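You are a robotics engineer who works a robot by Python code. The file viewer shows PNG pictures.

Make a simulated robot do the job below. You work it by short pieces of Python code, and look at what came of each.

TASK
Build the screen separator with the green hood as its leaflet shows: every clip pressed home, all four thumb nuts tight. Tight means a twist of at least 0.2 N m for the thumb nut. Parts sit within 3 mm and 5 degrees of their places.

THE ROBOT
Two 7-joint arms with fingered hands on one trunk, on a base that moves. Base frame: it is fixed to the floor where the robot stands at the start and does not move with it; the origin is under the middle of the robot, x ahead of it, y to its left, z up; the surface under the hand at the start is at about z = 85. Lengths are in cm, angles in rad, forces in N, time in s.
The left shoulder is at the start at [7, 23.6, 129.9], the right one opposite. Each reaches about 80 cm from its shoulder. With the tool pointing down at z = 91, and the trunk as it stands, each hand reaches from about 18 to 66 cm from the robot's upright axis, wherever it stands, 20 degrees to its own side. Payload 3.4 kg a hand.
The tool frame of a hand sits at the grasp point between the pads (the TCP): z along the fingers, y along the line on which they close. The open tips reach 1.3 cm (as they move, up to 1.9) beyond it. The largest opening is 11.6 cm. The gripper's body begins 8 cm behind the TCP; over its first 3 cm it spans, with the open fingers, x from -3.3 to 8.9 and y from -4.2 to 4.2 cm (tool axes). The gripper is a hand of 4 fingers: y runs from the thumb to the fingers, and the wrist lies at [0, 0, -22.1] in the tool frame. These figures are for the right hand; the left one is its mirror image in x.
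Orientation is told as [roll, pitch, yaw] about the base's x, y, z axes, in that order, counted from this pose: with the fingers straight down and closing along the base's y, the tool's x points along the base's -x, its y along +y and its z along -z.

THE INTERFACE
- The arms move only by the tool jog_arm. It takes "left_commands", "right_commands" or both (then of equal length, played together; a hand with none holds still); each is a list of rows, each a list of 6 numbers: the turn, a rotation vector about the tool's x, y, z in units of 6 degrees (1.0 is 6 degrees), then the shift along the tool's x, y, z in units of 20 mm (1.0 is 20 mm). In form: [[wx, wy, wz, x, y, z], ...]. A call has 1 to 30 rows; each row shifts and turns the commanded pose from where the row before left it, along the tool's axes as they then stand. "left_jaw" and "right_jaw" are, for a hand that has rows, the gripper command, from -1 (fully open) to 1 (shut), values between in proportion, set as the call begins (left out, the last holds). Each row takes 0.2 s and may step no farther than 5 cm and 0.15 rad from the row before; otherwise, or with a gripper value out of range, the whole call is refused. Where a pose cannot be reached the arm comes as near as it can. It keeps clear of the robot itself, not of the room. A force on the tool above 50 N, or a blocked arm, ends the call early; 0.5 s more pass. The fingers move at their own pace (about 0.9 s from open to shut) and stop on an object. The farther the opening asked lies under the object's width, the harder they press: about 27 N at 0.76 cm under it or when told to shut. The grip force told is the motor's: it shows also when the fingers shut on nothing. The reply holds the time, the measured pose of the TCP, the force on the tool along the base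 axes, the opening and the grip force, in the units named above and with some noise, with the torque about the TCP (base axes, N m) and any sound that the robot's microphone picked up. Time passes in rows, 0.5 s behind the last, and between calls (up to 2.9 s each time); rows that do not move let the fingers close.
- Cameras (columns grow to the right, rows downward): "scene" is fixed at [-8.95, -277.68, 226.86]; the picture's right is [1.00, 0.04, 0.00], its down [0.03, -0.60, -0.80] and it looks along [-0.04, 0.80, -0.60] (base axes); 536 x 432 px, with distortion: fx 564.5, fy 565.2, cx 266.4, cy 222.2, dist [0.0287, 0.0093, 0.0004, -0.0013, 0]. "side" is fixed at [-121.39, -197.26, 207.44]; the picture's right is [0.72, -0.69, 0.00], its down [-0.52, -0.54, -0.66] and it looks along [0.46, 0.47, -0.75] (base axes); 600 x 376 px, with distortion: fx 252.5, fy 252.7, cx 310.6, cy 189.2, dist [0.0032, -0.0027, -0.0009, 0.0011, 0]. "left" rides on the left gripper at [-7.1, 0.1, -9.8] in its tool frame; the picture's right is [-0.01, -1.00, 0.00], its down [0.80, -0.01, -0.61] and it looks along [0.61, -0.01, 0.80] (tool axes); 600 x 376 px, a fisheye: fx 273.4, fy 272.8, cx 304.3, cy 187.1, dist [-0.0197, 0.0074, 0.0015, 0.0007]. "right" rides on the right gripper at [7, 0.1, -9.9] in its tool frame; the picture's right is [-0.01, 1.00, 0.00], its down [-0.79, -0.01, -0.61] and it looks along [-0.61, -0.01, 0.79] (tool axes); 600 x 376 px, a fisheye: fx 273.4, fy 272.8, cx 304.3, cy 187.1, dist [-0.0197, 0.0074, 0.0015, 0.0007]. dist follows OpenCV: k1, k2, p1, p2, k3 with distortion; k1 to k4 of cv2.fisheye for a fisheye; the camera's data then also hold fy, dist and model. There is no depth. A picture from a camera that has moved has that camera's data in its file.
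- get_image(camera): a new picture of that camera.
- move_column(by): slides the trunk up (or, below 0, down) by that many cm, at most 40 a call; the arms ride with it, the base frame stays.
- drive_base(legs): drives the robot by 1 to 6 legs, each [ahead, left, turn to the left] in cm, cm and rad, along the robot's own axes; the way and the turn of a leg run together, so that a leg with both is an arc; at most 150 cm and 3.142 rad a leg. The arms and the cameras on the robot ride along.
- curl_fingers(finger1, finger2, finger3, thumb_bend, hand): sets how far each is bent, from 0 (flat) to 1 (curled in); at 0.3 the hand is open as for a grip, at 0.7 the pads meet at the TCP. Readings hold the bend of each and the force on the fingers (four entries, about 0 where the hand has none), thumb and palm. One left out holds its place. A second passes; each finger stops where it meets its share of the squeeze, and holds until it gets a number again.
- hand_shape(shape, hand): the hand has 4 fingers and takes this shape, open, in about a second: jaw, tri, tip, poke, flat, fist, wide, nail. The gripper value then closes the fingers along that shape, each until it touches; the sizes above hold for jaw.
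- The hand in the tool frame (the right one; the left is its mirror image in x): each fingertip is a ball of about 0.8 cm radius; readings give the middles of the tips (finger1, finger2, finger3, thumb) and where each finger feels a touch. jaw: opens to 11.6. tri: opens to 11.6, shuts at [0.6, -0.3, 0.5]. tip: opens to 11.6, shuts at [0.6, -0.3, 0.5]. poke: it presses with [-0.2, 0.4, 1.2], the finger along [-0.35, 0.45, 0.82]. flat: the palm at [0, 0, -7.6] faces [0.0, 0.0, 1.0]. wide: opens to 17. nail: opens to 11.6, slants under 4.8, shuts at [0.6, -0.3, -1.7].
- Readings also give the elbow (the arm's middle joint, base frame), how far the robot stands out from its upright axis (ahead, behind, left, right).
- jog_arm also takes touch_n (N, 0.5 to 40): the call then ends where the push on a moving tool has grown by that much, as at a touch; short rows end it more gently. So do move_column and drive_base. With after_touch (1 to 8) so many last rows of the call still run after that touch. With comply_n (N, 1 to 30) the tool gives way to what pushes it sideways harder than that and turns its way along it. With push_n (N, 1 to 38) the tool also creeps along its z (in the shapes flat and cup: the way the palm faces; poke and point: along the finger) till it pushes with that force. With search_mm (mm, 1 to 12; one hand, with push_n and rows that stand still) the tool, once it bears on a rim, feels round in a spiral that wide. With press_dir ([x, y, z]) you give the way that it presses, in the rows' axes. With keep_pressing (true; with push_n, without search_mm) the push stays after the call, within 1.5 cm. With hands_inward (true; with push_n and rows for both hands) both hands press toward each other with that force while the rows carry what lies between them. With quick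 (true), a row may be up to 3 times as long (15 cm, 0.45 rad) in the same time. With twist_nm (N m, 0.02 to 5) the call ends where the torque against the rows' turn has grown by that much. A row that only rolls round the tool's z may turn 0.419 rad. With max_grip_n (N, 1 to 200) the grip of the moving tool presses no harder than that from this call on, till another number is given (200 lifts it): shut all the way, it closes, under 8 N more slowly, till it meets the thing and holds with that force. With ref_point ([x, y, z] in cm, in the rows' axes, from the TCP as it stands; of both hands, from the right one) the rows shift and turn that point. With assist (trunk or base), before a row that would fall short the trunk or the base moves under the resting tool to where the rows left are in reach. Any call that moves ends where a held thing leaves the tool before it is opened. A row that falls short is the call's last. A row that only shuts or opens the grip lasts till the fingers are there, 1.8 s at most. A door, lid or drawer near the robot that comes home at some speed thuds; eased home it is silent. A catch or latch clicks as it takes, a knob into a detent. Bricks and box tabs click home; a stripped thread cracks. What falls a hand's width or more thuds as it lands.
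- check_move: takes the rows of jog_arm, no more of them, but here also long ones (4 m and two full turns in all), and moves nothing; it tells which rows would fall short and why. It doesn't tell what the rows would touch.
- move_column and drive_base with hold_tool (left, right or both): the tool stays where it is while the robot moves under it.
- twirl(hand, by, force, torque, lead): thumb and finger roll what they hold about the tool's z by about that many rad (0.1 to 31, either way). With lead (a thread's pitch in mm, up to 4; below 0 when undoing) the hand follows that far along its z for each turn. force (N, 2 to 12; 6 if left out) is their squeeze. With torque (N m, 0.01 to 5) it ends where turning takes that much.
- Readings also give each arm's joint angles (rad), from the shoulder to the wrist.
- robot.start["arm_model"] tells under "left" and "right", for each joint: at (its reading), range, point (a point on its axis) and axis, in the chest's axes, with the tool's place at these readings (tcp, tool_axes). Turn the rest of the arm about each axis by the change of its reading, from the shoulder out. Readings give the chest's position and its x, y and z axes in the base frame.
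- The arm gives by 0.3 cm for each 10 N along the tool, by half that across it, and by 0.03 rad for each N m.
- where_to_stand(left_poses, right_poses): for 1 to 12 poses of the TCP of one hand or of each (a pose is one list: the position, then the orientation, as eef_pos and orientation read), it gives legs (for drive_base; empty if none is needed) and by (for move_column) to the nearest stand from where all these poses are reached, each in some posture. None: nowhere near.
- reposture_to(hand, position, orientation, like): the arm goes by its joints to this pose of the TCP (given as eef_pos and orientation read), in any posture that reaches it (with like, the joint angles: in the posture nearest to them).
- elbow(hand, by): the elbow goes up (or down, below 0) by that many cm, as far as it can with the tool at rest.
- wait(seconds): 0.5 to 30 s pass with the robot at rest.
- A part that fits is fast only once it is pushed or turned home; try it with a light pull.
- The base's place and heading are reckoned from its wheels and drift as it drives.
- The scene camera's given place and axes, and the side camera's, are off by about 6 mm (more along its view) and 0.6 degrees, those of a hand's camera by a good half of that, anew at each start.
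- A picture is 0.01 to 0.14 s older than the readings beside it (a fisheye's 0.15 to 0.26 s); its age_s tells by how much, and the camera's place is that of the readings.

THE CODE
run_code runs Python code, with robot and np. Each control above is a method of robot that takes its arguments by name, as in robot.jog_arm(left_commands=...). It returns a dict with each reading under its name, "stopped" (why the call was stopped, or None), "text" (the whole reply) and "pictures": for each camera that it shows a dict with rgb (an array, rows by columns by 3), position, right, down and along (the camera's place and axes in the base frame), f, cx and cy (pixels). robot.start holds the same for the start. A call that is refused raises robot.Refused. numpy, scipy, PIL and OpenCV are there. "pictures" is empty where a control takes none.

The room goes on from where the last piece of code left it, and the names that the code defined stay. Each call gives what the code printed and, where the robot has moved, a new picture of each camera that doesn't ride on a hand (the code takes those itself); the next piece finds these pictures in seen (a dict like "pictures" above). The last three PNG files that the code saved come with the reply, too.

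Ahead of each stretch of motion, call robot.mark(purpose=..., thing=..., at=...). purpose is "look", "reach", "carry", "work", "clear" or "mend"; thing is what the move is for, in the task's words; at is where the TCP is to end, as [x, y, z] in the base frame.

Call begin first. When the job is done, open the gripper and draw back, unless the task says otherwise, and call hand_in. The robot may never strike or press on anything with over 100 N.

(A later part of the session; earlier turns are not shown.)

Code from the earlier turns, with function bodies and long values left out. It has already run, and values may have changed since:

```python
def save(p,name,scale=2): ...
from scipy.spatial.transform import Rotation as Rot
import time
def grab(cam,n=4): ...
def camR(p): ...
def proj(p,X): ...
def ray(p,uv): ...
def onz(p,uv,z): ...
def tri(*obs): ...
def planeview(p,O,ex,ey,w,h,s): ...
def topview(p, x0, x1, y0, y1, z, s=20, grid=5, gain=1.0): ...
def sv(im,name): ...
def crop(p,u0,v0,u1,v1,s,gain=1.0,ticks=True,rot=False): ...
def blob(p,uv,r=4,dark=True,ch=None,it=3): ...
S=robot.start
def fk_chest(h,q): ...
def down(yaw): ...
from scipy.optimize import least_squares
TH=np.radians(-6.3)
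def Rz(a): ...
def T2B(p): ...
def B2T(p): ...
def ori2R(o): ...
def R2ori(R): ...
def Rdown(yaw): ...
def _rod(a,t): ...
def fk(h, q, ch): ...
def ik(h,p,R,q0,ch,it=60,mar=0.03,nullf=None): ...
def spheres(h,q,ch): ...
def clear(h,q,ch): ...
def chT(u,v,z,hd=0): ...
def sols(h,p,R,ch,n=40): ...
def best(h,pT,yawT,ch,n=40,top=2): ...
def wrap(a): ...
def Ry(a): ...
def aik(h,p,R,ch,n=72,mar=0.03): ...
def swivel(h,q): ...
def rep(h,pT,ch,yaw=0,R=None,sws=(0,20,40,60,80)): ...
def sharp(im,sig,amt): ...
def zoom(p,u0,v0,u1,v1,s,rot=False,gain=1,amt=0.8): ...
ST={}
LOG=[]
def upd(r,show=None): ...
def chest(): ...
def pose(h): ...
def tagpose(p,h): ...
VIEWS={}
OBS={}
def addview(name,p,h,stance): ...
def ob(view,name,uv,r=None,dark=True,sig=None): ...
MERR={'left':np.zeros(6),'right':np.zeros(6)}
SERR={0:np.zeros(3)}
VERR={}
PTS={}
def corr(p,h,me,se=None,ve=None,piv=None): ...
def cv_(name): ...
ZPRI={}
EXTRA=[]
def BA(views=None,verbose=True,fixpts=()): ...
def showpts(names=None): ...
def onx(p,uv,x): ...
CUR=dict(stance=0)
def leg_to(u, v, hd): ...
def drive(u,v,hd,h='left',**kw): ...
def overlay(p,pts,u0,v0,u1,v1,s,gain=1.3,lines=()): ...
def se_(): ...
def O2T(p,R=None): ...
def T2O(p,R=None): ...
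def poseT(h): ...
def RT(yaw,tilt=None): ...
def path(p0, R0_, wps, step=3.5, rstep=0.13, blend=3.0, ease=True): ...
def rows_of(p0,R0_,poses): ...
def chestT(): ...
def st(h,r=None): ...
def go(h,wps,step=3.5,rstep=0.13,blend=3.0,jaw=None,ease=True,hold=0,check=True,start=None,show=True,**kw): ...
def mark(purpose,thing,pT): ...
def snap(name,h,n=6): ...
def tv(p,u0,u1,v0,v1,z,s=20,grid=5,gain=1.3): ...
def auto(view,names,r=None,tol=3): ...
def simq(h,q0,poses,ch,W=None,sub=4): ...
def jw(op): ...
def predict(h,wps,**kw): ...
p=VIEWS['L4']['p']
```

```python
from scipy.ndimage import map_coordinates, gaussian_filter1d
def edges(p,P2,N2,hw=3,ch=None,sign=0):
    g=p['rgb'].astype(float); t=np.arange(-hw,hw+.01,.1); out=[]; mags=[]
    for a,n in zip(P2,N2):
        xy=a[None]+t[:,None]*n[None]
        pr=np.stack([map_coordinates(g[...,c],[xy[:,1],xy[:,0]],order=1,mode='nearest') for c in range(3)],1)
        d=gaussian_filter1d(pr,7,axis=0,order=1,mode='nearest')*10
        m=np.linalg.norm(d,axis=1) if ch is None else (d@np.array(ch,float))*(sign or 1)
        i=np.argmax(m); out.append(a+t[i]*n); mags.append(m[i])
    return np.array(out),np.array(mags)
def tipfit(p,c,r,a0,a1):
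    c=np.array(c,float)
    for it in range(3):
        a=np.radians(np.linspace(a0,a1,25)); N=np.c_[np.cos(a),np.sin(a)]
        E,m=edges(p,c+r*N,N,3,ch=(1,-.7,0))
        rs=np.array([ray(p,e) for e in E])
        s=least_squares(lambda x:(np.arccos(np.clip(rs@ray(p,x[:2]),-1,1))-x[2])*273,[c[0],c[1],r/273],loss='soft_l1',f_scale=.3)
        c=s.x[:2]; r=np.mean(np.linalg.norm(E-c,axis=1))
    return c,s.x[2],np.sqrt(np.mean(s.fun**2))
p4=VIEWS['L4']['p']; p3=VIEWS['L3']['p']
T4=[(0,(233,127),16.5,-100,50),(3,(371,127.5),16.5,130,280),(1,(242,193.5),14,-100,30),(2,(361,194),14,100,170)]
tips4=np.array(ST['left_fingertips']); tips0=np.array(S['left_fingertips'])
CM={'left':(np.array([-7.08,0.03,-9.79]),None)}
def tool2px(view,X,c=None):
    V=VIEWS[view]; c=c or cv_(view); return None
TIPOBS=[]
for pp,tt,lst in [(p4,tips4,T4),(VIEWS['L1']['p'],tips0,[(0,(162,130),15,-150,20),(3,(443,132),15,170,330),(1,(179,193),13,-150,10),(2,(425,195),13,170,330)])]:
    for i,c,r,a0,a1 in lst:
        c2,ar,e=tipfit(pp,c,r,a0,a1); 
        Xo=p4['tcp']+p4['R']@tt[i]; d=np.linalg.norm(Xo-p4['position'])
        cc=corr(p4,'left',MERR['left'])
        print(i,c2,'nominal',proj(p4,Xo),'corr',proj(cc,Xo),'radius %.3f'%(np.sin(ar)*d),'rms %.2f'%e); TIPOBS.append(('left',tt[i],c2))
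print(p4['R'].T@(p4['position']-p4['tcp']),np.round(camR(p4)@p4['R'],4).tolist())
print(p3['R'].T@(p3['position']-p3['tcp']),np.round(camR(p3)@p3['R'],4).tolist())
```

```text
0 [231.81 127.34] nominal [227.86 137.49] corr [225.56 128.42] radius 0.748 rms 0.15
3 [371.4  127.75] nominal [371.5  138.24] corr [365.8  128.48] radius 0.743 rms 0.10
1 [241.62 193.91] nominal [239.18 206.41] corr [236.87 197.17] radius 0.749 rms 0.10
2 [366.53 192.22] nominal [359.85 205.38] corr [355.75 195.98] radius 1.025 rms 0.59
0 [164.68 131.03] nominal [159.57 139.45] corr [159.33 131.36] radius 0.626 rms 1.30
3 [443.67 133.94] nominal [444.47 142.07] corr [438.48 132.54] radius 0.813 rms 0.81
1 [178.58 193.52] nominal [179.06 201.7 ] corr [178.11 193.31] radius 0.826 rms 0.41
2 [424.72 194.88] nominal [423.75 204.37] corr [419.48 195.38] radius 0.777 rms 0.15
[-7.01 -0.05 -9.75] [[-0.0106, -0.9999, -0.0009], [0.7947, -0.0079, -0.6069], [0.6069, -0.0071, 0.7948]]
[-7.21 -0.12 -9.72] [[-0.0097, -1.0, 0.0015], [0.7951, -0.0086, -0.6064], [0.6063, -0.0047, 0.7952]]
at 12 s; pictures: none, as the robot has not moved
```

```python
def orth(M): u,s,vt=np.linalg.svd(np.array(M,float)); return u@vt
NOM={'left':(np.array([-7.09,0.05,-9.77]),orth([[-0.009,-1,0],[0.795,-0.007,-0.607],[0.607,-0.006,0.795]])),
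     'right':(np.array([6.98,0.08,-9.93]),orth([[-0.007,1,0.0005],[-0.7944,-0.006,-0.6074],[-0.6074,-0.005,0.7944]]))}
def fuse(p,h,eef=None):
    t,C=NOM[h]; R1=camR(p).T@C; P1=p['position']-R1@t
    if eef is not None: R1=orth(R1+eef[1]); P1=(P1+eef[0])/2
    return P1,R1
eefs={'L0':(S,'left'),'R0':(S,'right'),'L1':(LOG[1],'left'),'L2':(LOG[2],'left'),'R2':(LOG[2],'right'),'L3':(LOG[3],'left'),'L4':(LOG[-1],'left')}
for v,(a,h) in eefs.items(): VIEWS[v]['tool']=fuse(VIEWS[v]['p'],h,(np.array(a[h+'_eef_pos']),ori2R(a[h+'_orientation'])))
def mount(h,me):
    t,C=NOM[h]; return t+C.T@me[:3],Rot.from_rotvec(me[3:]).as_matrix()@C
def toolB(V,se,ve):
    P,R=V['tool']
    if ve is not None: P=P+ve[:3]; R=Rot.from_rotvec(ve[3:]).as_matrix()@R
    if se is not None:
        Rr=Rz(se[2]); pv=np.array([40.,0,0]); P=Rr@(P-pv)+pv+[se[0],se[1],0]; R=Rr@R
    return P,R
def camfrom(p,h,me,P,R):
    t,C=mount(h,me); q=dict(p); q['position']=P+R@t; q['right'],q['down'],q['along']=C@R.T; return q
def camV(V,me,se,ve): return camfrom(V['p'],V['h'],me,*toolB(V,se,ve))
def cv_(name):
    V=VIEWS[name]; return camV(V,MERR[V['h']],SERR.get(V['stance']),VERR.get(name))
def toolT(name):
    V=VIEWS[name]; P,R=toolB(V,SERR.get(V['stance']),VERR.get(name)); return B2T(P),Rz(-TH)@R
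def ct_(name):  # camera in table frame
    V=VIEWS[name]; return camfrom(V['p'],V['h'],MERR[V['h']],*toolT(name))
def cl_(name):  # camera in tool frame
    V=VIEWS[name]; return camfrom(V['p'],V['h'],MERR[V['h']],np.zeros(3),np.eye(3))
PAIRS=[]
def snap(name,h,n=6):
    p=grab(h,n); addview(name,p,h,CUR['stance']); e=pose(h); VIEWS[name]['tool']=fuse(p,h,e); VIEWS[name]['tips']=np.array(ST[h+'_fingertips']); OBS[name]={}; VERR.pop(name,None)
    PAIRS.append((h,e[1].T@(p['position']-e[0]),camR(p)@e[1])); return p
TIPOBS=[TIPOBS[i] for i in (0,1,2,6,7)]
def BA(views=None,verbose=True,fixpts=(),fixmount=False):
    views=views or list(VIEWS); cnt={}
    for v in views:
        for k in OBS[v]: cnt[k]=cnt.get(k,0)+1
    names=[k for k in cnt if (cnt[k]>=2 or k in ZPRI) and k not in fixpts]
    for k in names:
        if k not in PTS:
            o=[(cv_(v),OBS[v][k][0]) for v in views if k in OBS[v]]
            PTS[k]=onz(*o[0],ZPRI[k][0]) if k in ZPRI else tri(*o)[0]
    sts=sorted({VIEWS[v]['stance'] for v in views}-{0}); M0={h:MERR[h].copy() for h in MERR}; S0={s:SERR[s].copy() for s in sts}
    x0=np.r_[MERR['left'],MERR['right'],np.ravel([SERR.get(s,np.zeros(3)) for s in sts]),np.ravel([VERR.get(v,np.zeros(6)) for v in views]),np.ravel([PTS[k] for k in names])]
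    n1=12+3*len(sts); n2=n1+6*len(views)
    def unpack(x):
        me={'left':x[:6],'right':x[6:12]}; se={0:np.zeros(3)}; se.update({s:x[12+3*i:15+3*i] for i,s in enumerate(sts)})
        ve={v:x[n1+6*i:n1+6*i+6] for i,v in enumerate(views)}; P={k:x[n2+3*i:n2+3*i+3] for i,k in enumerate(names)}
        for k in fixpts: P[k]=PTS[k]
        return me,se,ve,P
    ks={v:[k for k in OBS[v] if k in names or k in fixpts] for v in views}
    U={v:np.array([OBS[v][k][0] for k in ks[v]]) for v in views}; SG={v:np.array([OBS[v][k][1] for k in ks[v]])[:,None] for v in views if ks[v]}
    def res(x,det=False):
        me,se,ve,P=unpack(x); out=[]; D={}
        for h in me:
            if fixmount: out.append((me[h]-M0[h])*1e5); continue
            out.append(me[h]/np.array([.3,.3,.35,.006,.006,.006]))
            tb=[t for t in TIPOBS if t[0]==h]
            if tb:
                e=proj(camfrom(VIEWS['L0']['p'],h,me[h],np.zeros(3),np.eye(3)),np.array([t[1] for t in tb]))-np.array([t[2] for t in tb]); out.append(e.ravel()/1.0); D['tips'+h]=e
        for s in sts: out.append((se[s]-S0[s])/np.array([1.5,1.5,.025]))
        for v in views:
            V=VIEWS[v]; out.append(ve[v]/np.array([.055,.055,.055,.0013,.0013,.0013]))
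            if not ks[v]: continue
            e=proj(camV(V,me[V['h']],se[V['stance']],ve[v]),np.array([P[k] for k in ks[v]]))-U[v]
            D[v]=e; out.append((e/SG[v]).ravel())
        for k in ZPRI:
            if k in names: out.append([(P[k][2]-ZPRI[k][0])/ZPRI[k][1]])
        for f in EXTRA:
            try: out.append(np.ravel(f(P,me)))
            except KeyError: pass
        return D if det else np.concatenate(out)
    s=least_squares(res,x0,loss='soft_l1',f_scale=2.0,x_scale='jac',max_nfev=12)
    me,se,ve,P=unpack(s.x); MERR.update(me); SERR.update(se); VERR.update(ve); PTS.update(P)
    if verbose:
        D=res(s.x,True); cov=np.linalg.pinv(s.jac.T@s.jac); sd=np.sqrt(np.diag(cov))
        if not fixmount:
            for i,h in enumerate(me): print(h,np.round(me[h],4).tolist(),'sd',np.round(sd[6*i:6*i+6],4).tolist())
        print({k:np.round(se[k],4).tolist() for k in sts})
        for v in D:
            if v.startswith('tips'): print(v,np.round(D[v],1).tolist())
            else: print(v,'rms %.2f'%np.sqrt((D[v]**2).mean()),np.round(ve[v],3).tolist(),[(k,np.round(e,1).tolist()) for k,e in zip(ks[v],D[v]) if np.linalg.norm(e)>1.2])
for k,a,b in [('r1',(294.2,107.5),(286.3,146.8)),('r2',(315.4,107.5),(297.9,146.8)),('r3',(314.9,130.1),(297.6,158.3)),('r4',(294.6,130.1),(286.4,158.3)),('p1',(283.4,84.8),(281.3,134.7)),('p2',(326.3,84.8),(302.9,134.7)),('p3',(324,137.4),(302.5,160.3)),('p4',(284.8,137.4),(282,160.3))]:
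    ob('L4',k,a); ob('L3',k,b)
ob('L4','hFR',(335,271.5),5); ob('L4','heat4',(525,167),3); ob('L4','heat1',(515.2,248.2),2.5); ob('L4','gold2',(568.2,210.6),2); ob('L4','shaft',(282,299.8)); ob('L4','footBL',(391,112)); ob('L3','footBL',(336.8,146.8)); ob('L4','filt',(333.4,47.3),sig=.7); ob('L3','filt',(303.2,122.5),sig=.7)
EXTRA.append(lambda P,me:[(P[a][2]-P[b][2])/.04 for a,b in [('gold1','gold2'),('gold1','gold3'),('gold1','gold4'),('heat1','heat2'),('heat1','heat3'),('heat1','heat4'),('spA','spB'),('spA','spC'),('spA','spD'),('hFR','hBR'),('hFR','hFL'),('sBLt','sBRt'),('sFLt','sFRt'),('sFLt','sBLt'),('sBLb','sBRb'),('sFLb','sFRb'),('sFLb','sBLb')]])
t0=time.time(); BA(); print(time.time()-t0); showpts()
```

```text
left [0.035, 0.5361, -0.108, 0.0007, -0.0004, -0.0006] sd [0.0321, 0.0304, 0.073, 0.0012, 0.0014, 0.0017]
right [0.0132, -0.3774, 0.1954, -0.0034, -0.0054, -0.0023] sd [0.1029, 0.1391, 0.1186, 0.0024, 0.0022, 0.002]
{1: [-0.3631, -0.1627, -0.0119]}
tipsleft [[-1.0, -0.3], [0.3, 0.0], [-0.3, 2.6], [2.9, -0.9], [-0.9, 0.0]]
L0 rms 0.17 [0.04, 0.017, 0.017, 0.0, 0.0, 0.0] []
R0 rms 0.24 [-0.056, 0.019, -0.01, 0.0, 0.0, 0.001] []
L1 rms 0.28 [0.013, -0.038, -0.021, 0.001, -0.0, 0.0] []
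L2 rms 0.14 [-0.014, -0.013, 0.003, -0.001, 0.0, 0.0] []
R2 rms 0.37 [0.022, -0.046, -0.001, -0.0, -0.0, -0.001] []
L3 rms 0.17 [-0.046, 0.135, -0.104, -0.0, -0.001, -0.001] []
L4 rms 0.11 [0.036, -0.03, 0.138, 0.001, 0.002, 0.0] []
5.973998785018921
gold1 [36.73 39.15 86.62] | gold2 [36.96 23.78 86.61] | gold3 [28.18 23.65 86.63] | gold4 [27.93 39.03 86.63] | heat1 [45.49 31.84 86.29] | heat2 [45.17 16.44 86.29] | nutA [48.62 -1.23 85.96] | spA [49.61 -7.02 86.38] | spB [35.02 17.12 86.36] | spC [41.21 37.62 86.36] | heat3 [54.27 31.62 86.29] | heat4 [53.96 16.25 86.28] | peg1 [36.13  9.06 86.53] | bBL [42.75 12.21 85.93] | bFL [27.86 12.12 86.15] | sBLb [39.71 10.44 86.09] | sFLb [30.9  10.41 86.09] | sFLt [30.92 10.34 95.68] | leafBL [53.56 11.58 85.71] | peg2 [35.36  1.86 86.52] | wBL [40.7  -7.26 86.45] | wBR [ 40.74 -12.6   86.24] | wFR [ 36.87 -12.59  86.28] | wFL [36.83 -7.33 86.32] | kBL [34.41 -7.37 86.2 ] | kBR [ 34.45 -12.4   86.27] | kFR [ 30.   -12.48  86.39] | kFL [29.94 -7.41 86.29] | nip [35.37 -1.58 86.54] | sBLt [39.64 10.41 95.69] | sFRb [30.97 -4.99 86.09] | sFRt [30.97 -4.9  95.7 ] | sBRb [39.78 -4.95 86.09] | sBRt [39.75 -4.9  95.72] | bBR [ 42.87 -13.71  86.1 ] | leafBR [ 53.78 -30.22  85.71] | leafTR [ 69.02 -30.03 111.44] | bFR [ 28.24 -13.64  86.36] | hFR [77.03 26.83 91.04] | hBR [77.57 35.61 91.03] | hFL [61.75 27.72 91.06] | hcFL [59.79 24.75 90.97] | hcBR [86.62 38.01 91.05] | hbFL [59.76 25.04 84.77] | shaft [82.73 31.48 91.85] | spD [83.77  0.29 86.38] | pn1 [81.87 -9.67 89.59] | pn2 [ 80.21 -10.34  89.63] | r1 [81.23 11.29 86.37] | r2 [79.46 11.4  86.05] | r3 [79.5  12.98 87.13] | r4 [81.16 12.65 87.83] | p1 [82.16  9.77 84.86] | p2 [78.58  9.69 84.98] | p3 [78.59 14.48 85.44] | p4 [82.12 14.58 85.3 ] | footBL [72.77 11.72 85.43] | filt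 [78.52  5.95 88.41] |
at 12 s; pictures: none, as the robot has not moved
```

```python
def rect(c,uvs,z):
    X=np.array([onz(c,u,z) for u in uvs]); e1=(X[1]-X[0]+X[2]-X[3])/2; e2=(X[3]-X[0]+X[2]-X[1])/2
    return X.mean(0),round(np.linalg.norm(e1),2),round(np.linalg.norm(e2),2),round(np.degrees(np.arctan2(e1[1],e1[0])),1),round(np.degrees(np.arctan2(e2[1],e2[0])),1)
for v in ['L4','L3']:
    c=ct_(v)
    for z in [85.4,85.65]: print(v,'pcb',rect(c,[OBS[v][k][0] for k in ['p1','p2','p3','p4']],z))
    for z in [86.8,87.1,87.4]: print(v,'relay',rect(c,[OBS[v][k][0] for k in ['r1','r2','r3','r4']],z))
c=ct_('L4'); print('relay foot',onz(c,(304.8,101.3),85.4),onz(c,(304.8,101.3),85.65),'top edge',onz(c,(304.8,107.5),87.1),'pcb foot',onz(c,(304.8,83),85.15),onz(c,(304.8,84.8),85.65))
for k in ['r1','r2','r3','r4','p1','p2','p3','p4']:
    for v in ['L3','L4']: OBS.setdefault('_'+v,{})[k]=OBS[v].pop(k)
    PTS.pop(k)
print(toolT('L4'))
```

```text
L4 pcb (array([80.35, 12.06, 85.4 ]), np.float64(3.51), np.float64(4.92), np.float64(-179.4), np.float64(90.2))
L4 pcb (array([80.35, 11.96, 85.65]), np.float64(3.47), np.float64(4.87), np.float64(-179.4), np.float64(90.2))
L4 relay (array([80.35, 12.13, 86.8 ]), np.float64(1.68), np.float64(2.02), np.float64(-179.4), np.float64(90.6))
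L4 relay (array([80.35, 12.  , 87.1 ]), np.float64(1.65), np.float64(1.99), np.float64(-179.4), np.float64(90.6))
L4 relay (array([80.35, 11.87, 87.4 ]), np.float64(1.63), np.float64(1.96), np.float64(-179.4), np.float64(90.6))
L3 pcb (array([80.39, 12.  , 85.4 ]), np.float64(3.58), np.float64(5.01), np.float64(-179.7), np.float64(89.6))
L3 pcb (array([80.38, 11.86, 85.65]), np.float64(3.56), np.float64(4.98), np.float64(-179.7), np.float64(89.6))
L3 relay (array([80.35, 12.13, 86.8 ]), np.float64(1.89), np.float64(2.22), np.float64(-179.6), np.float64(88.9))
L3 relay (array([80.34, 11.96, 87.1 ]), np.float64(1.88), np.float64(2.2), np.float64(-179.6), np.float64(88.9))
L3 relay (array([80.33, 11.78, 87.4 ]), np.float64(1.86), np.float64(2.18), np.float64(-179.6), np.float64(88.9))
relay foot [80.35 11.08 85.4 ] [80.35 11.   85.65] top edge [80.36 11.01 87.1 ] pcb foot [80.37  9.53 85.15] [80.37  9.54 85.65]
(array([80.52, 10.12, 97.11]), array([[-0.,  1., -0.],
       [ 1.,  0.,  0.],
       [ 0., -0., -1.]]))
at 12 s; pictures: none, as the robot has not moved
```

```python
def circ(c,X,r,n=24):
    a=np.linspace(0,2*np.pi,n+1); return np.c_[X[0]+r*np.cos(a),X[1]+r*np.sin(a),np.full(n+1,X[2])]
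c3,c4=ct_('L3'),ct_('L4')
for z in [88,88.5,89,89.5,90]:
    a=onz(c4,(333.4,47.3),z); b=onz(c3,(303.2,122.3),z)
    print(z,a,b,'r4',np.linalg.norm(onz(c4,(352.9,47.3),z)-a),'r3',np.linalg.norm(onz(c3,(312.6,122.3),z)-b))
print('foot edge',onz(c3,(303,105.8),85.15))
```

```text
88 [78.46  6.01 88.  ] [78.56  6.08 88.  ] r4 1.3615838770963111 r3 1.4172516632340064
88.5 [78.52  5.95 88.5 ] [78.56  5.86 88.5 ] r4 1.3262843154781543 r3 1.3986194730210442
89 [78.57  5.88 89.  ] [78.57  5.64 89.  ] r4 1.2909847538599974 r3 1.379987282808096
89.5 [78.63  5.81 89.5 ] [78.57  5.42 89.5 ] r4 1.2556851922418404 r3 1.3613550925951337
90 [78.68  5.74 90.  ] [78.57  5.2  90.  ] r4 1.2203856306236978 r3 1.3427229023821854
foot edge [78.62  4.45 85.15]
at 12 s; pictures: none, as the robot has not moved
```

```python
mark('reach','circuit board',[80.28,10.12,87.15])
go('left',[([80.28,10.12,91],RT(-89.5)),([80.28,10.12,87.2],RT(-89.5))],jaw=jw(3.0),start=toolT('L4'),step=2.0,blend=1.5)
print(ST['left_fingertips'])
p=snap('L5','left'); save(p,'a.png')
def box(c,du,dv,yaw=0):
    return np.array([np.array(c)+Rz(np.radians(yaw))@np.array([a*du/2,b*dv/2,0]) for a,b in [(1,1),(1,-1),(-1,-1),(-1,1),(1,1)]])
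sv(overlay(ct_('L5'),{},220,90,400,260,6,1.6,[box([80.35,11.97,87.15],1.6,2.0,.5),box([80.35,11.97,85.65],3.45,4.85,.5)]),'b.png')
```

```text
left t 13.7 T [80.33 10.2  87.08] rpyT [  0.06   0.17 -89.84] F [ 0.54 -1.45  0.5 ] M [0.   0.   0.04] open 2.96 gf 0.0 ff [0.1, 0.0, 0.1, 0.0, 0.1, 0.0]
    q [ 1.55  1.31 -2.2   1.51  1.6  -0.91  0.81] sw 62 elbT [ 61.02  25.63 127.73] {'leaf': (2.9, 'fore'), 'wallL': (10.9, 'elbow'), 'wallB': (4.9, 'hand')} chestT [ 19.91  -5.95 129.66] hd -34.7
     ["left joints allow a turn about the tool's z of: [3.665, -2.094]"]
[[-1.88, 2.26, 0.55], [1.87, 2.29, 0.56], [1.94, -2.25, 0.55], [-1.86, -2.31, 0.51]]
at 14 s; pictures: scene, side, a.png, b.png
```

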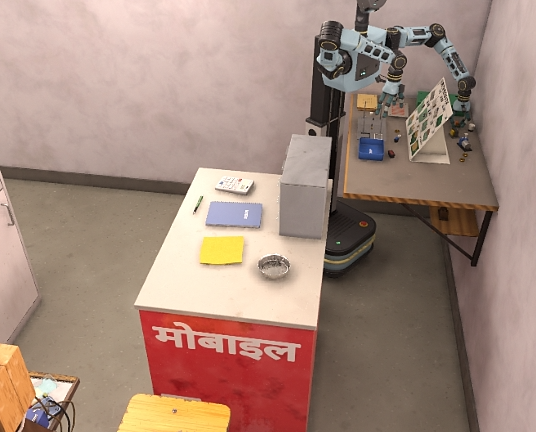

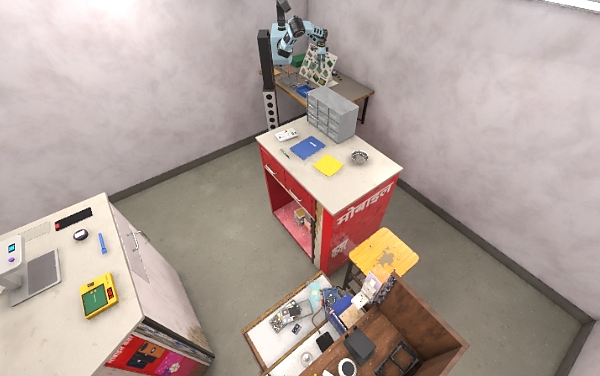

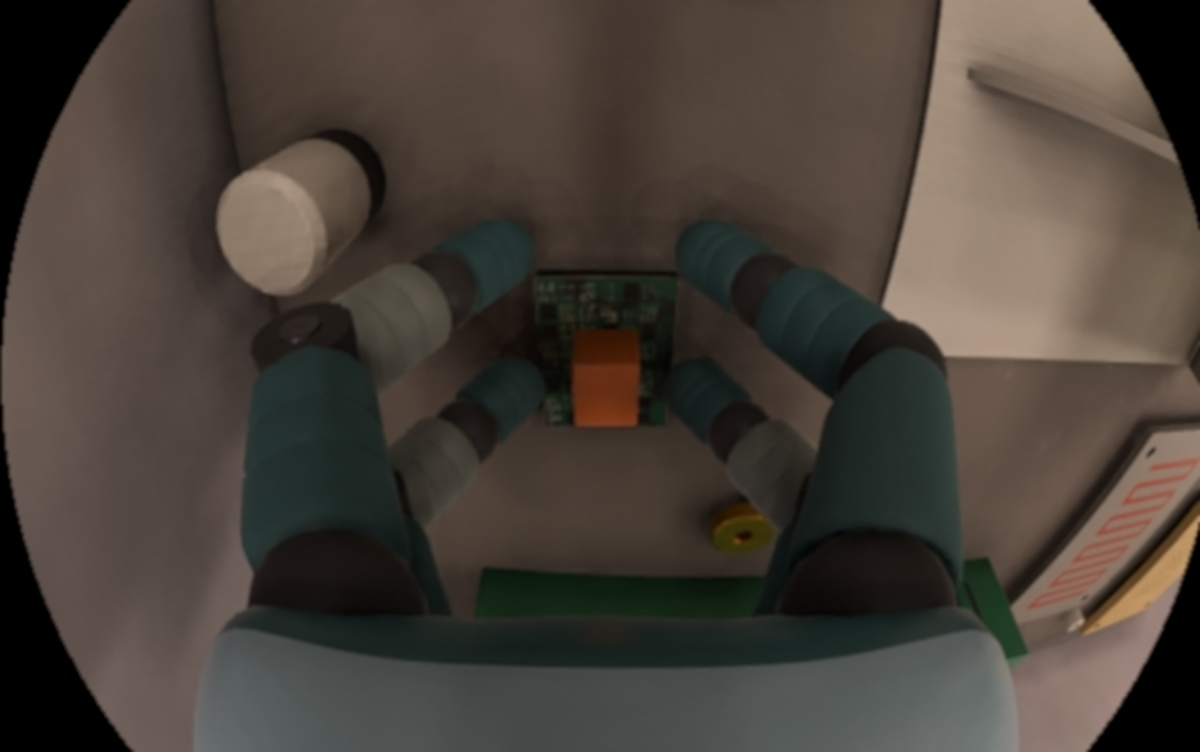

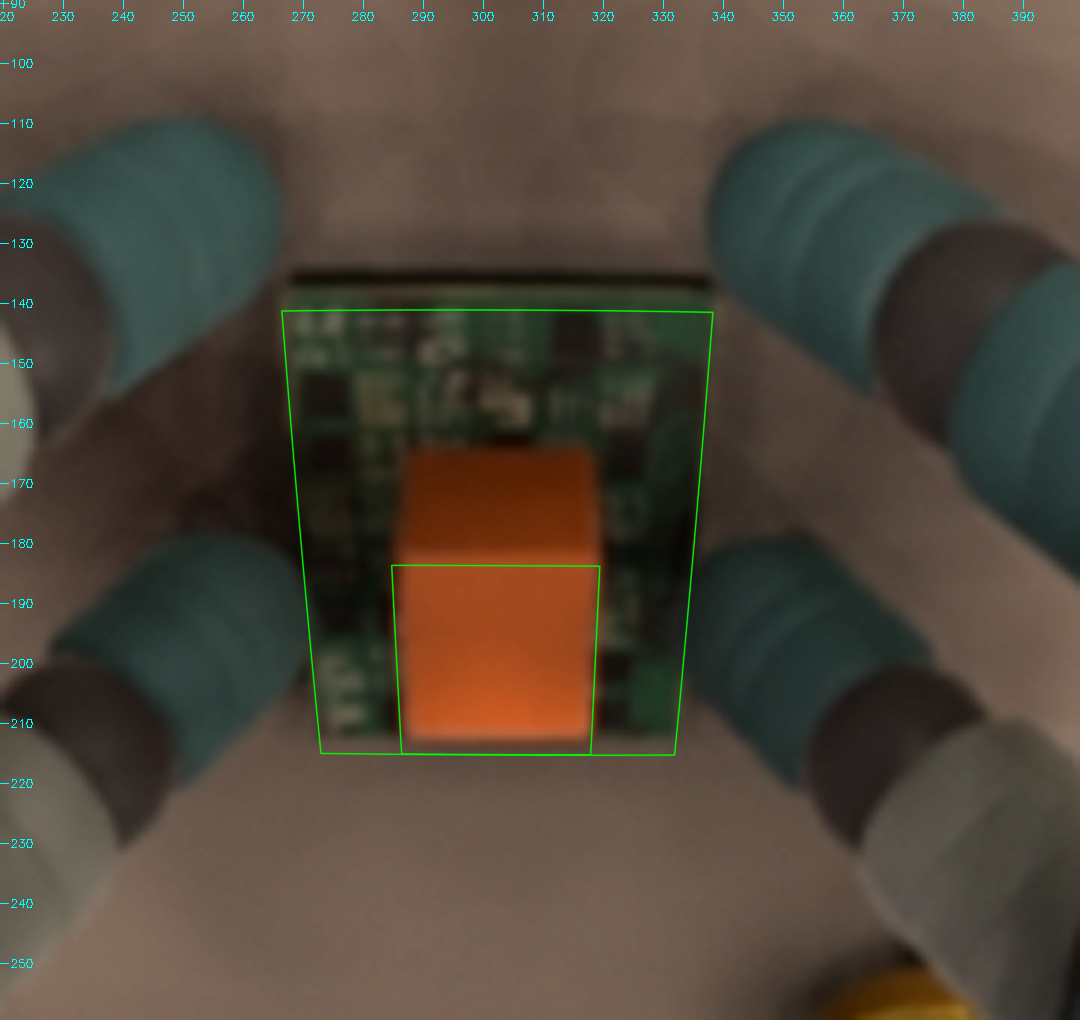

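```python
c5=ct_('L5'); print('filter now',onz(c5,(173,89),85.3),onz(c5,(134,116.5),88.5))
for k,uv in dict(r1=(285.8,181.6),r2=(319.8,181.6),r3=(318.6,212.7),r4=(287,212.7),p1=(266.8,138.2),p2=(339,138.6),p3=(332,212.6),p4=(273.4,212.4)).items():
    ob('L5',k,uv); OBS['L4'][k]=OBS['_L4'][k]; OBS['L3'][k]=OBS['_L3'][k]
ob('L5','nut3',(371,268),4); ob('L5','heat4',(575.3,225.5),2.5)
p5=VIEWS['L5']['p']
for i,c,r,a0,a1 in [(0,(250,126),17,-100,30),(3,(355,126),17,150,280),(1,(257,193),14,-130,-50)]:
    c2,ar,e=tipfit(p5,c,r,a0,a1); print(i,c2,proj(cl_('L5'),VIEWS['L5']['tips'][i]),ar*273,e)
    if i!=1: TIPOBS.append(('left',VIEWS['L5']['tips'][i],c2))
BA(); showpts(['r1','r2','r3','r4','p1','p2','p3','p4','nut3','spA','nutA','gold1','gold2','sBLb','sFRb','sBLt']); print(toolT('L5'))
```

```text
filter now [86.63  6.71 85.3 ] [86.95  6.73 88.5 ]
0 [249.38 126.19] [251.11 125.3 ] 17.23967139133056 0.15463390003952646
3 [354.53 126.59] [356.74 126.87] 17.205088132292353 0.18250613227867454
1 [253.68 193.75] [257.74 192.85] 15.416760256829855 0.37431517429940386
left [0.072, 0.5336, -0.1118, 0.0006, -0.0001, -0.0011] sd [0.0282, 0.0271, 0.0716, 0.0012, 0.0012, 0.0016]
right [0.005, -0.3934, 0.1846, -0.0035, -0.0051, -0.0025] sd [0.0989, 0.1372, 0.116, 0.0024, 0.0021, 0.0019]
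{1: [-0.3455, -0.1709, -0.0122]}
tipsleft [[-1.7, -0.1], [-0.5, 0.0], [-0.9, 2.7], [2.4, -0.8], [-1.4, 0.0], [1.0, -0.7], [1.4, 0.3]]
L0 rms 0.18 [0.029, 0.016, 0.016, 0.0, 0.0, 0.0] []
R0 rms 0.24 [-0.051, 0.02, -0.009, 0.0, 0.0, 0.0] []
L1 rms 0.28 [0.019, -0.038, -0.024, 0.001, -0.001, 0.0] []
L2 rms 0.14 [-0.02, -0.012, 0.004, -0.001, 0.0, 0.001] []
R2 rms 0.37 [0.018, -0.044, -0.001, -0.0, -0.0, -0.0] []
L3 rms 0.24 [-0.047, 0.133, -0.1, -0.0, -0.001, -0.001] []
L4 rms 0.13 [0.028, -0.04, 0.142, 0.001, 0.001, 0.001] []
L5 rms 0.14 [0.017, 0.006, 0.001, 0.0, 0.0, -0.001] []
r1 [81.16 11.09 86.81] | r2 [79.51 11.09 86.78] | r3 [79.48 13.13 86.76] | r4 [81.16 13.13 86.79] | p1 [82.15  9.66 85.09] | p2 [78.56  9.61 85.16] | p3 [78.56 14.58 85.19] | p4 [82.1  14.63 85.16] | nut3 [75.26 19.44 85.86] | spA [49.6  -7.04 86.38] | nutA [48.61 -1.25 85.97] | gold1 [36.74 39.12 86.63] | gold2 [36.96 23.75 86.62] | sBLb [39.71 10.42 86.1 ] | sFRb [30.97 -5.01 86.1 ] | sBLt [39.63 10.39 95.7 ] | 
(array([80.36, 10.16, 87.07]), array([[-0.,  1.,  0.],
       [ 1.,  0.,  0.],
       [ 0.,  0., -1.]]))
at 14 s; pictures: none, as the robot has not moved
```

```python
def grip(h,jaw=1.0,n=1,**kw):
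    r=upd(robot.jog_arm(**{h+'_commands':[[0]*6]*n,h+'_jaw':float(jaw)},**kw),h); print('    tips',ST[h+'_fingertips']); return r
def rel(h,d,n=1,turn=(0,0,0),hold=0,jaw=None,show=True,**kw):
    # shift d (cm) and turn (deg) in table axes, from the commanded pose
    p0,Rr=poseT(h); ps=[(p0+np.array(d,float)*(i+1)/n,Rot.from_rotvec(np.radians(turn)*(i+1)/n).as_matrix()@Rr) for i in range(n)]
    a={h+'_commands':rows_of(p0,Rr,ps)+[[0]*6]*hold}
    if jaw is not None: a[h+'_jaw']=float(jaw)
    return upd(robot.jog_arm(**a,**kw),h if show else None)
r=rel('left',[0,0,-0.1],hold=3,jaw=1.0,max_grip_n=25)
print(ST['left_fingertips'])
p=snap('L6','left'); sv(crop(p,220,90,400,260,6,1.6),'a.png')
```

```text
left t 15.6 T [80.39 10.08 87.15] rpyT [  0.17   0.17 -89.79] F [-0.01  0.1   0.  ] M [ 0.01 -0.03 -0.01] open 0.37 gf 25.6 ff [0.0, 21.3, 21.3, 0.0, 0.0, 0.0]
    q [ 1.54  1.3  -2.2   1.51  1.6  -0.91  0.81] sw 62 elbT [ 61.28  25.4  127.86] {'leaf': (2.9, 'fore'), 'wallL': (11.0, 'elbow'), 'wallB': (4.8, 'hand')} chestT [ 19.95  -5.95 129.66] hd -34.7
     ['left_mean force: [-0.49, -0.22, -0.38]', 'left_touch: [-, [1.94, 0.77, 0.41], [1.88, -0.79, 0.43], -]', 'right_mean force: [0.21, -0.15, -0.11]', "left joints allow a turn about the tool's z of: [3.665, -2.094]"]
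[[-1.86, 0.63, 0.4], [1.98, 1.23, 0.41], [1.9, -1.23, 0.34], [-1.9, -0.33, 0.37]]
at 16 s; pictures: scene, side, a.png
```

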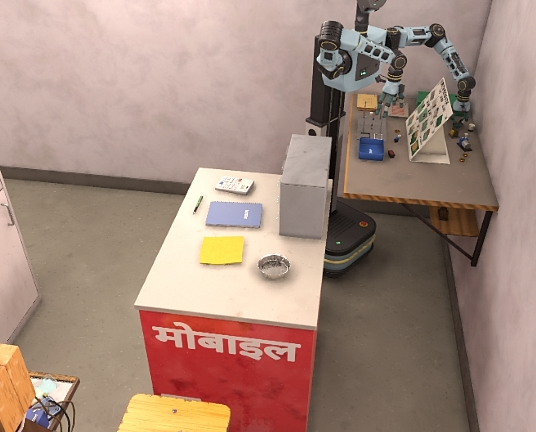

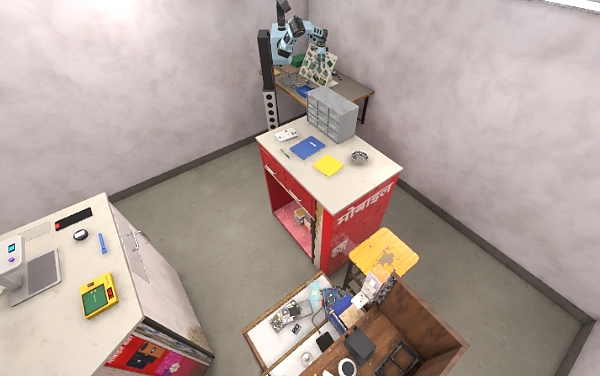

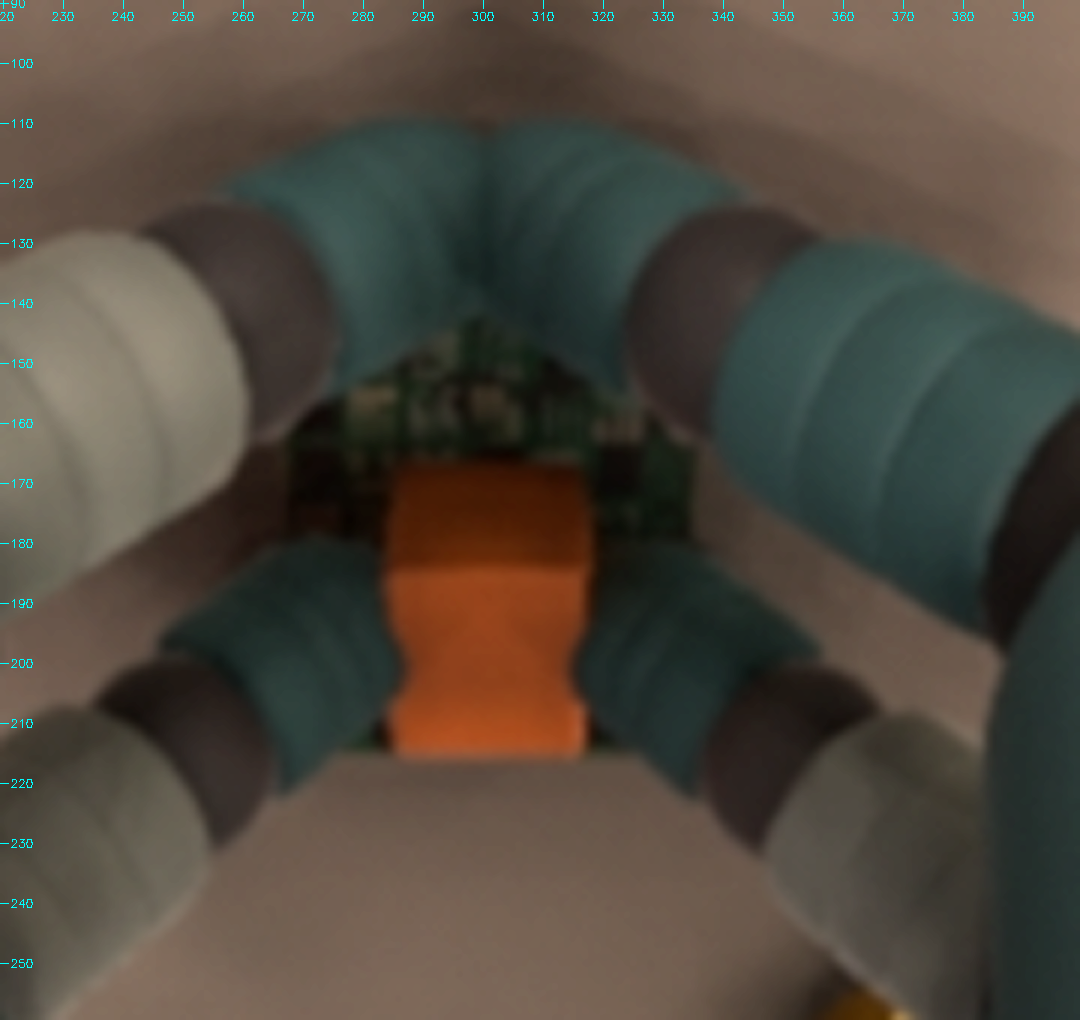

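```python
mark('carry','circuit board',[38.8,-12,88])
wp=[([80.3,10.1,96],RT(-90)),([80,4,112],RT(-90)),([77,-3,117],RT(-90))]
predict('left',wp)
go('left',wp,step=3.5)
p=snap('L7','left'); sv(crop(p,220,20,400,260,4,1.6),'a.png'); print(ST['left_fingertips'])
```

```text
pred q [ 2.05  1.21 -1.85  1.77  1.76 -1.7   1.15] sw 88 {'leaf': (3.6, 'fore'), 'wallL': (7.5, 'elbow'), 'wallB': (4.8, 'hand')}
left t 18.6 T [ 76.82  -2.91 116.96] rpyT [  0.11  -0.06 -89.79] F [ 0.27 -0.68  0.2 ] M [-0.04 -0.01 -0.01] open 0.37 gf 24.9 ff [0.0, 21.5, 21.4, 0.0, 0.0, 0.1]
    q [ 1.96  1.23 -1.75  1.78  1.74 -1.72  1.17] sw 90 elbT [ 62.11  23.47 133.84] {'leaf': (12.8, 'hand'), 'wallL': (13.0, 'elbow'), 'wallB': (8.5, 'hand')} chestT [ 19.91  -6.09 129.96] hd -34.7
     ['left_touch: [-, [2.0, 0.73, 0.39], [1.94, -0.81, 0.45], -]', "left joints allow a turn about the tool's z of: [4.189, -1.745]"]
[[-1.86, 0.63, 0.4], [1.98, 1.23, 0.41], [1.9, -1.23, 0.34], [-1.9, -0.33, 0.37]]
at 19 s; pictures: scene, side, a.png
```

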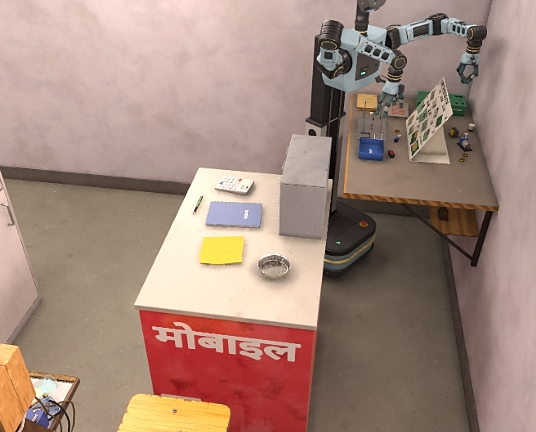

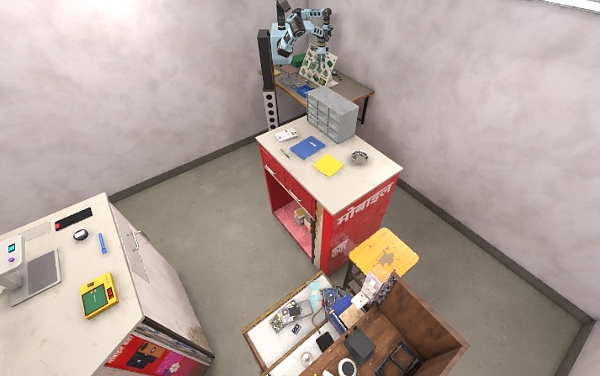

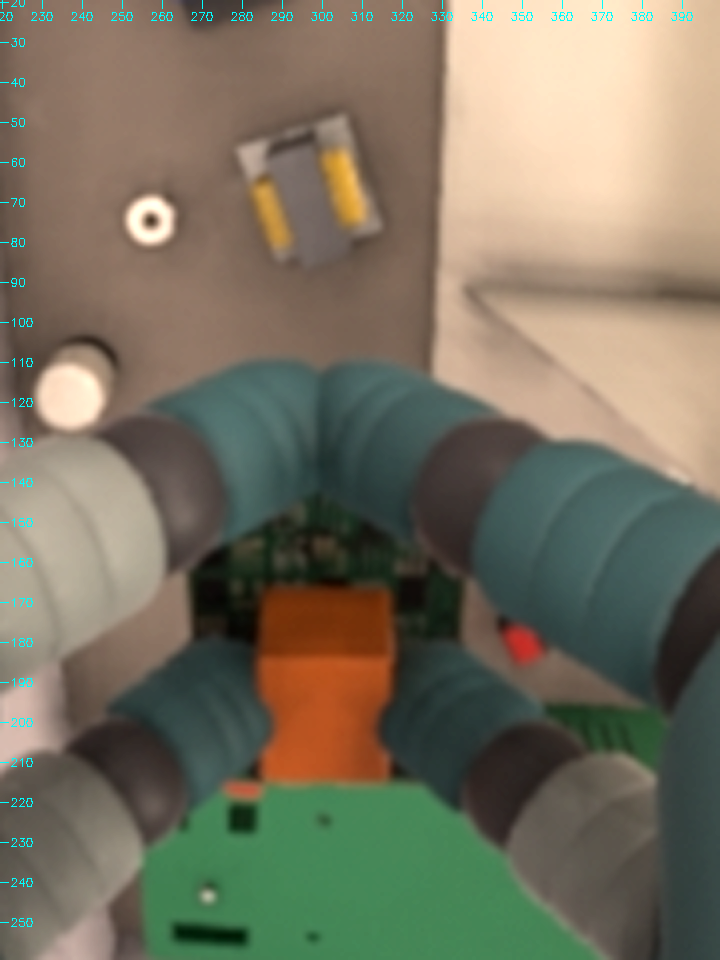

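```python
drive(-2,-3,-30)
wp=[([47,-8,108],RT(-90)),([38.8,-12.3,98],RT(-90))]
predict('left',wp)
go('left',wp)
p=snap('L8','left'); save(p,'a.png'); sv(overlay(ct_('L8'),{k:B2T(v) for k,v in PTS.items()},200,20,420,260,5,1.3),'b.png')
```

```text
leg [-19.78  -8.96   0.08]
left t 20.7 T [ 54.52   4.63 117.04] rpyT [  0.23  -0.06 -85.33] F [-0.15 -0.52 -1.1 ] M [-0.    0.02  0.  ] open 0.37 gf 25.2 ff [0.0, 21.3, 21.4, 0.0, 0.0, 0.0]
    q [ 1.96  1.23 -1.75  1.79  1.74 -1.72  1.17] sw 90 elbT [ 38.24  29.88 134.33] {'leaf': (17.6, 'hand'), 'wallL': (6.5, 'elbow'), 'wallB': (31.0, 'hand')} chestT [ -2.09  -2.84 130.09] hd -30.3
     ['left_touch: [-, [1.86, 0.8, 0.45], [1.93, -0.77, 0.37], -]']
odo [-2.37, -2.95, -0.626] stance 2
pred q [ 1.6   0.71 -1.92  2.    1.45 -1.26  1.83] sw 80 {'leaf': (17.5, 'hand'), 'wallL': (6.9, 'elbow'), 'wallB': (31.7, 'hand')}
left t 23.5 T [ 38.77 -12.46  97.96] rpyT [  0.17   0.06 -89.85] F [ 0.43 -0.26 -1.1 ] M [-0.02 -0.01  0.  ] open 0.37 gf 24.9 ff [0.0, 21.3, 21.3, 0.0, 0.0, 0.1]
    q [ 1.57  0.71 -1.9   1.99  1.43 -1.27  1.83] sw 81 elbT [ 43.13  16.5  129.31] {'leaf': (20.7, 'hand'), 'wallL': (20.1, 'elbow'), 'wallB': (39.9, 'elbow')} chestT [ -1.84  -2.97 130.41] hd -30.3
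     ['left_touch: [-, [1.93, 0.78, 0.35], [1.86, -0.78, 0.35], -]', "left joints allow a turn about the tool's z of: [4.712, -1.222]"]
at 24 s; pictures: scene, side, a.png, b.png
```

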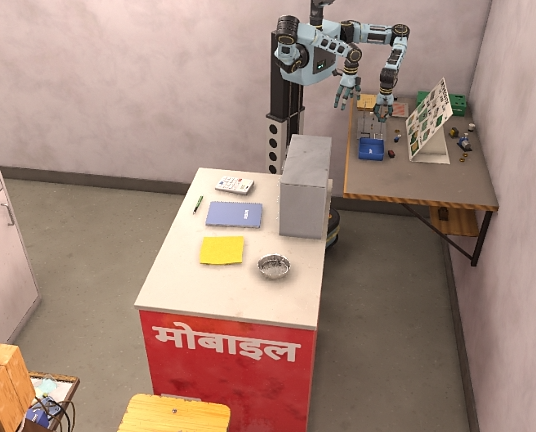

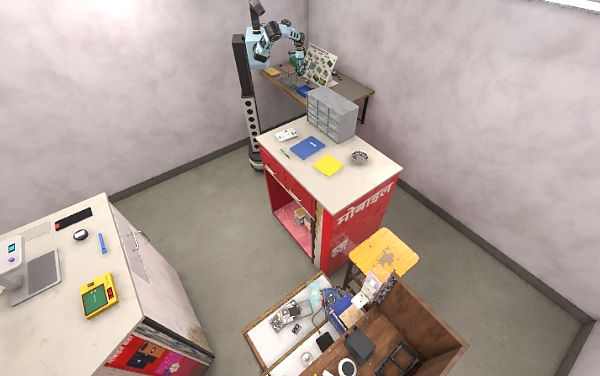

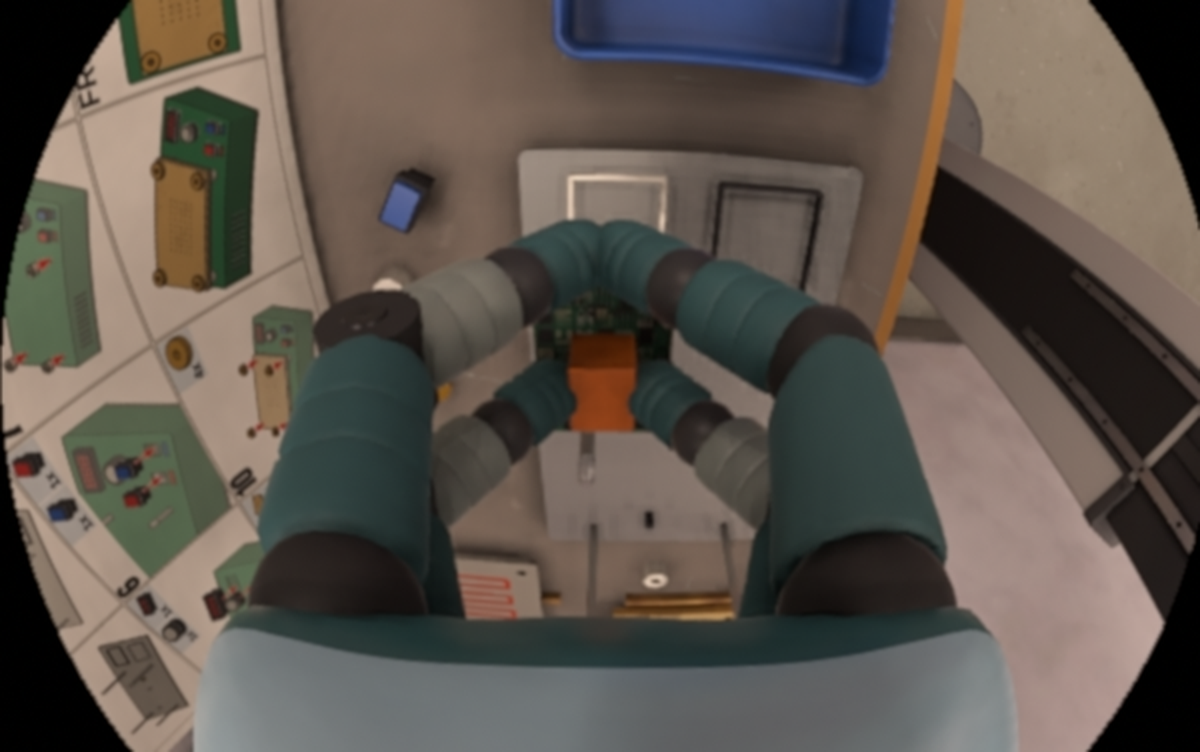

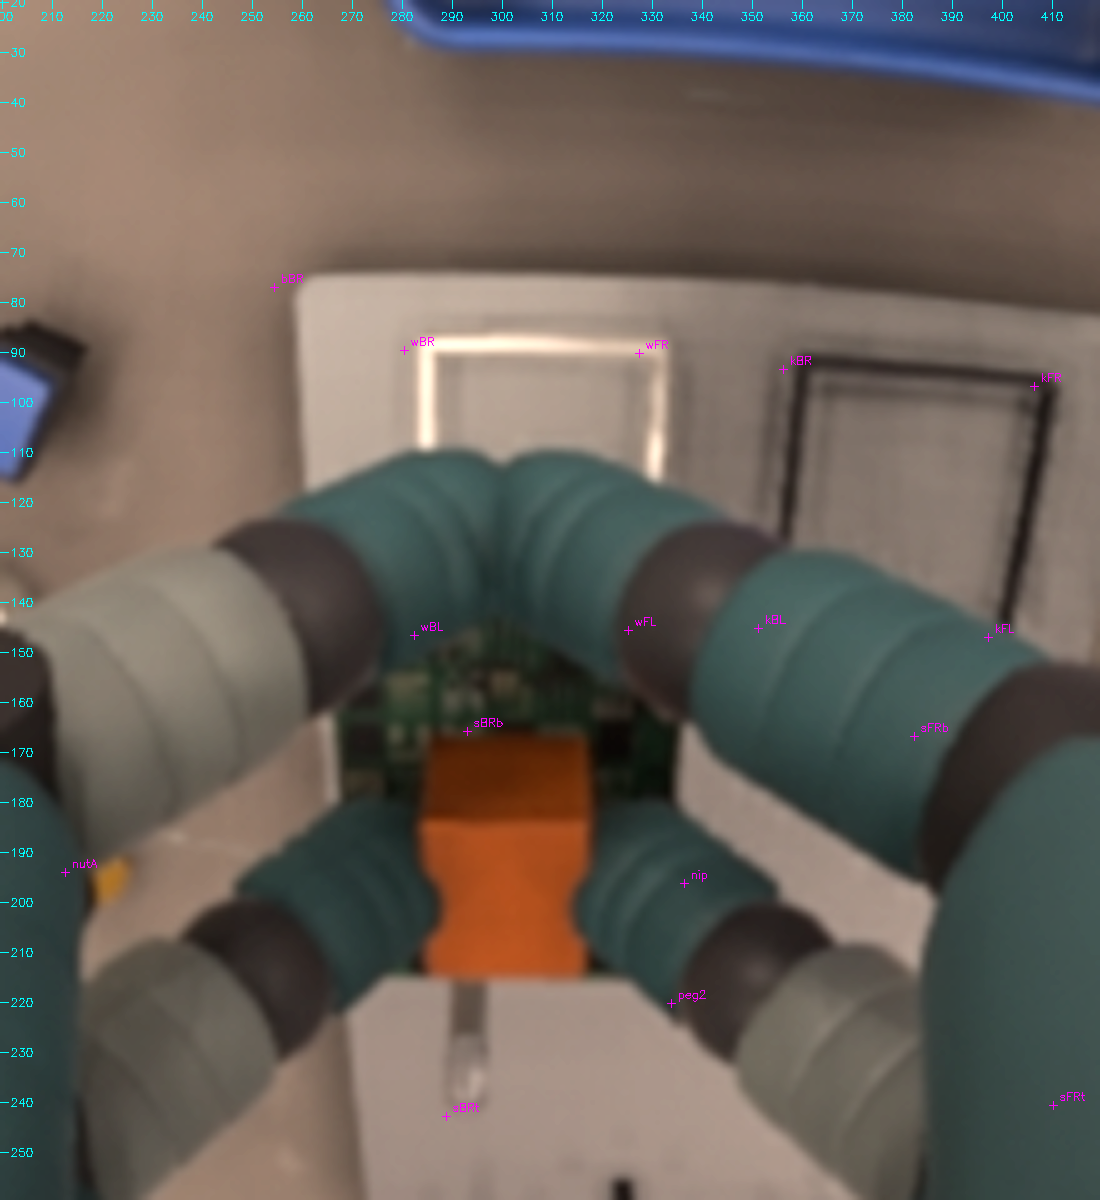

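```python
for k,uv in dict(wBR=(284.7,88.2),wFR=(332,88.8),kBR=(360.2,91.6),kFR=(409.7,95.8),bBR=(259.3,74.8),bFR=(431.5,84.5)).items(): ob('L8',k,uv)
ob('L8','peg1',(324.2,259.3),6); ob('L8','spB',(327.3,290),2.5); ob('L8','heat2',(260.6,286.3),2.5)
BA(); showpts(['wBR','wFR','wBL','wFL','kBR','kFR','kBL','kFL','bBR','bFR','bBL','bFL','peg1','sBRt']); print(toolT('L8'))
def leafview(name,x0,x1,y0,y1,s,gain=1.3):
    c=cv_(name); BL,BR,TR=PTS['leafBL'],PTS['leafBR'],PTS['leafTR']
    ex=(BR-BL)/np.linalg.norm(BR-BL); ey=BR-TR; H=np.linalg.norm(ey); ey=ey/H; O=BL-ey*H
    im=planeview(c,O+ex*x0+ey*y0,ex,ey,x1-x0,y1-y0,s); return np.clip(im*gain,0,255).astype(np.uint8)
VIEWS['L8']['p']['rgb']=grab('left',16)['rgb']
sv(leafview('L8',0,42,0,30,32,1.5),'a.png')
sv(overlay(ct_('L8'),{k:B2T(v) for k,v in PTS.items()},250,200,390,315,8,1.3),'b.png')
```

```text
left [0.07, 0.5408, -0.1063, 0.0, -0.0003, -0.001] sd [0.0281, 0.0269, 0.0712, 0.0012, 0.0012, 0.0016]
right [0.0076, -0.4002, 0.1772, -0.0032, -0.0049, -0.0026] sd [0.0977, 0.1353, 0.114, 0.0024, 0.0021, 0.0019]
{1: [-0.3396, -0.1689, -0.012], 2: [-0.1317, -0.0153, -0.0033]}
tipsleft [[-1.7, -0.2], [-0.5, 0.0], [-1.0, 2.7], [2.4, -0.8], [-1.4, 0.0], [1.0, -0.8], [1.4, 0.3]]
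L0 rms 0.18 [0.025, 0.011, 0.019, 0.0, 0.0, 0.0] []
R0 rms 0.25 [-0.05, 0.02, -0.01, 0.0, 0.0, 0.0] []
L1 rms 0.28 [0.021, -0.031, -0.021, 0.001, -0.001, 0.0] []
L2 rms 0.14 [-0.018, -0.01, 0.016, -0.0, 0.0, 0.001] []
R2 rms 0.37 [0.018, -0.043, 0.0, -0.0, -0.0, -0.0] []
L3 rms 0.26 [-0.046, 0.138, -0.095, 0.0, -0.001, -0.001] []
L4 rms 0.13 [0.028, -0.041, 0.152, 0.001, 0.001, 0.001] []
L5 rms 0.14 [0.016, 0.002, 0.007, 0.0, 0.0, -0.001] []
L8 rms 0.16 [0.0, 0.0, -0.029, -0.001, 0.0, 0.0] []
wBR [ 40.72 -12.59  86.26] | wFR [ 36.84 -12.61  86.27] | wBL [40.69 -7.28 86.46] | wFL [36.82 -7.34 86.32] | kBR [ 34.44 -12.45  86.21] | kFR [ 30.   -12.52  86.33] | kBL [34.4  -7.38 86.21] | kFL [29.94 -7.42 86.3 ] | bBR [ 42.81 -13.72  86.06] | bFR [ 28.02 -13.77  86.1 ] | bBL [42.75 12.18 85.94] | bFL [27.87 12.1  86.16] | peg1 [36.14  9.03 86.54] | sBRt [39.75 -4.92 95.72] | 
(array([ 39.18, -12.33,  97.9 ]), array([[-0.01,  1.  ,  0.  ],
       [ 1.  ,  0.01, -0.  ],
       [-0.  ,  0.  , -1.  ]]))
at 24 s; pictures: a.png, b.png
```

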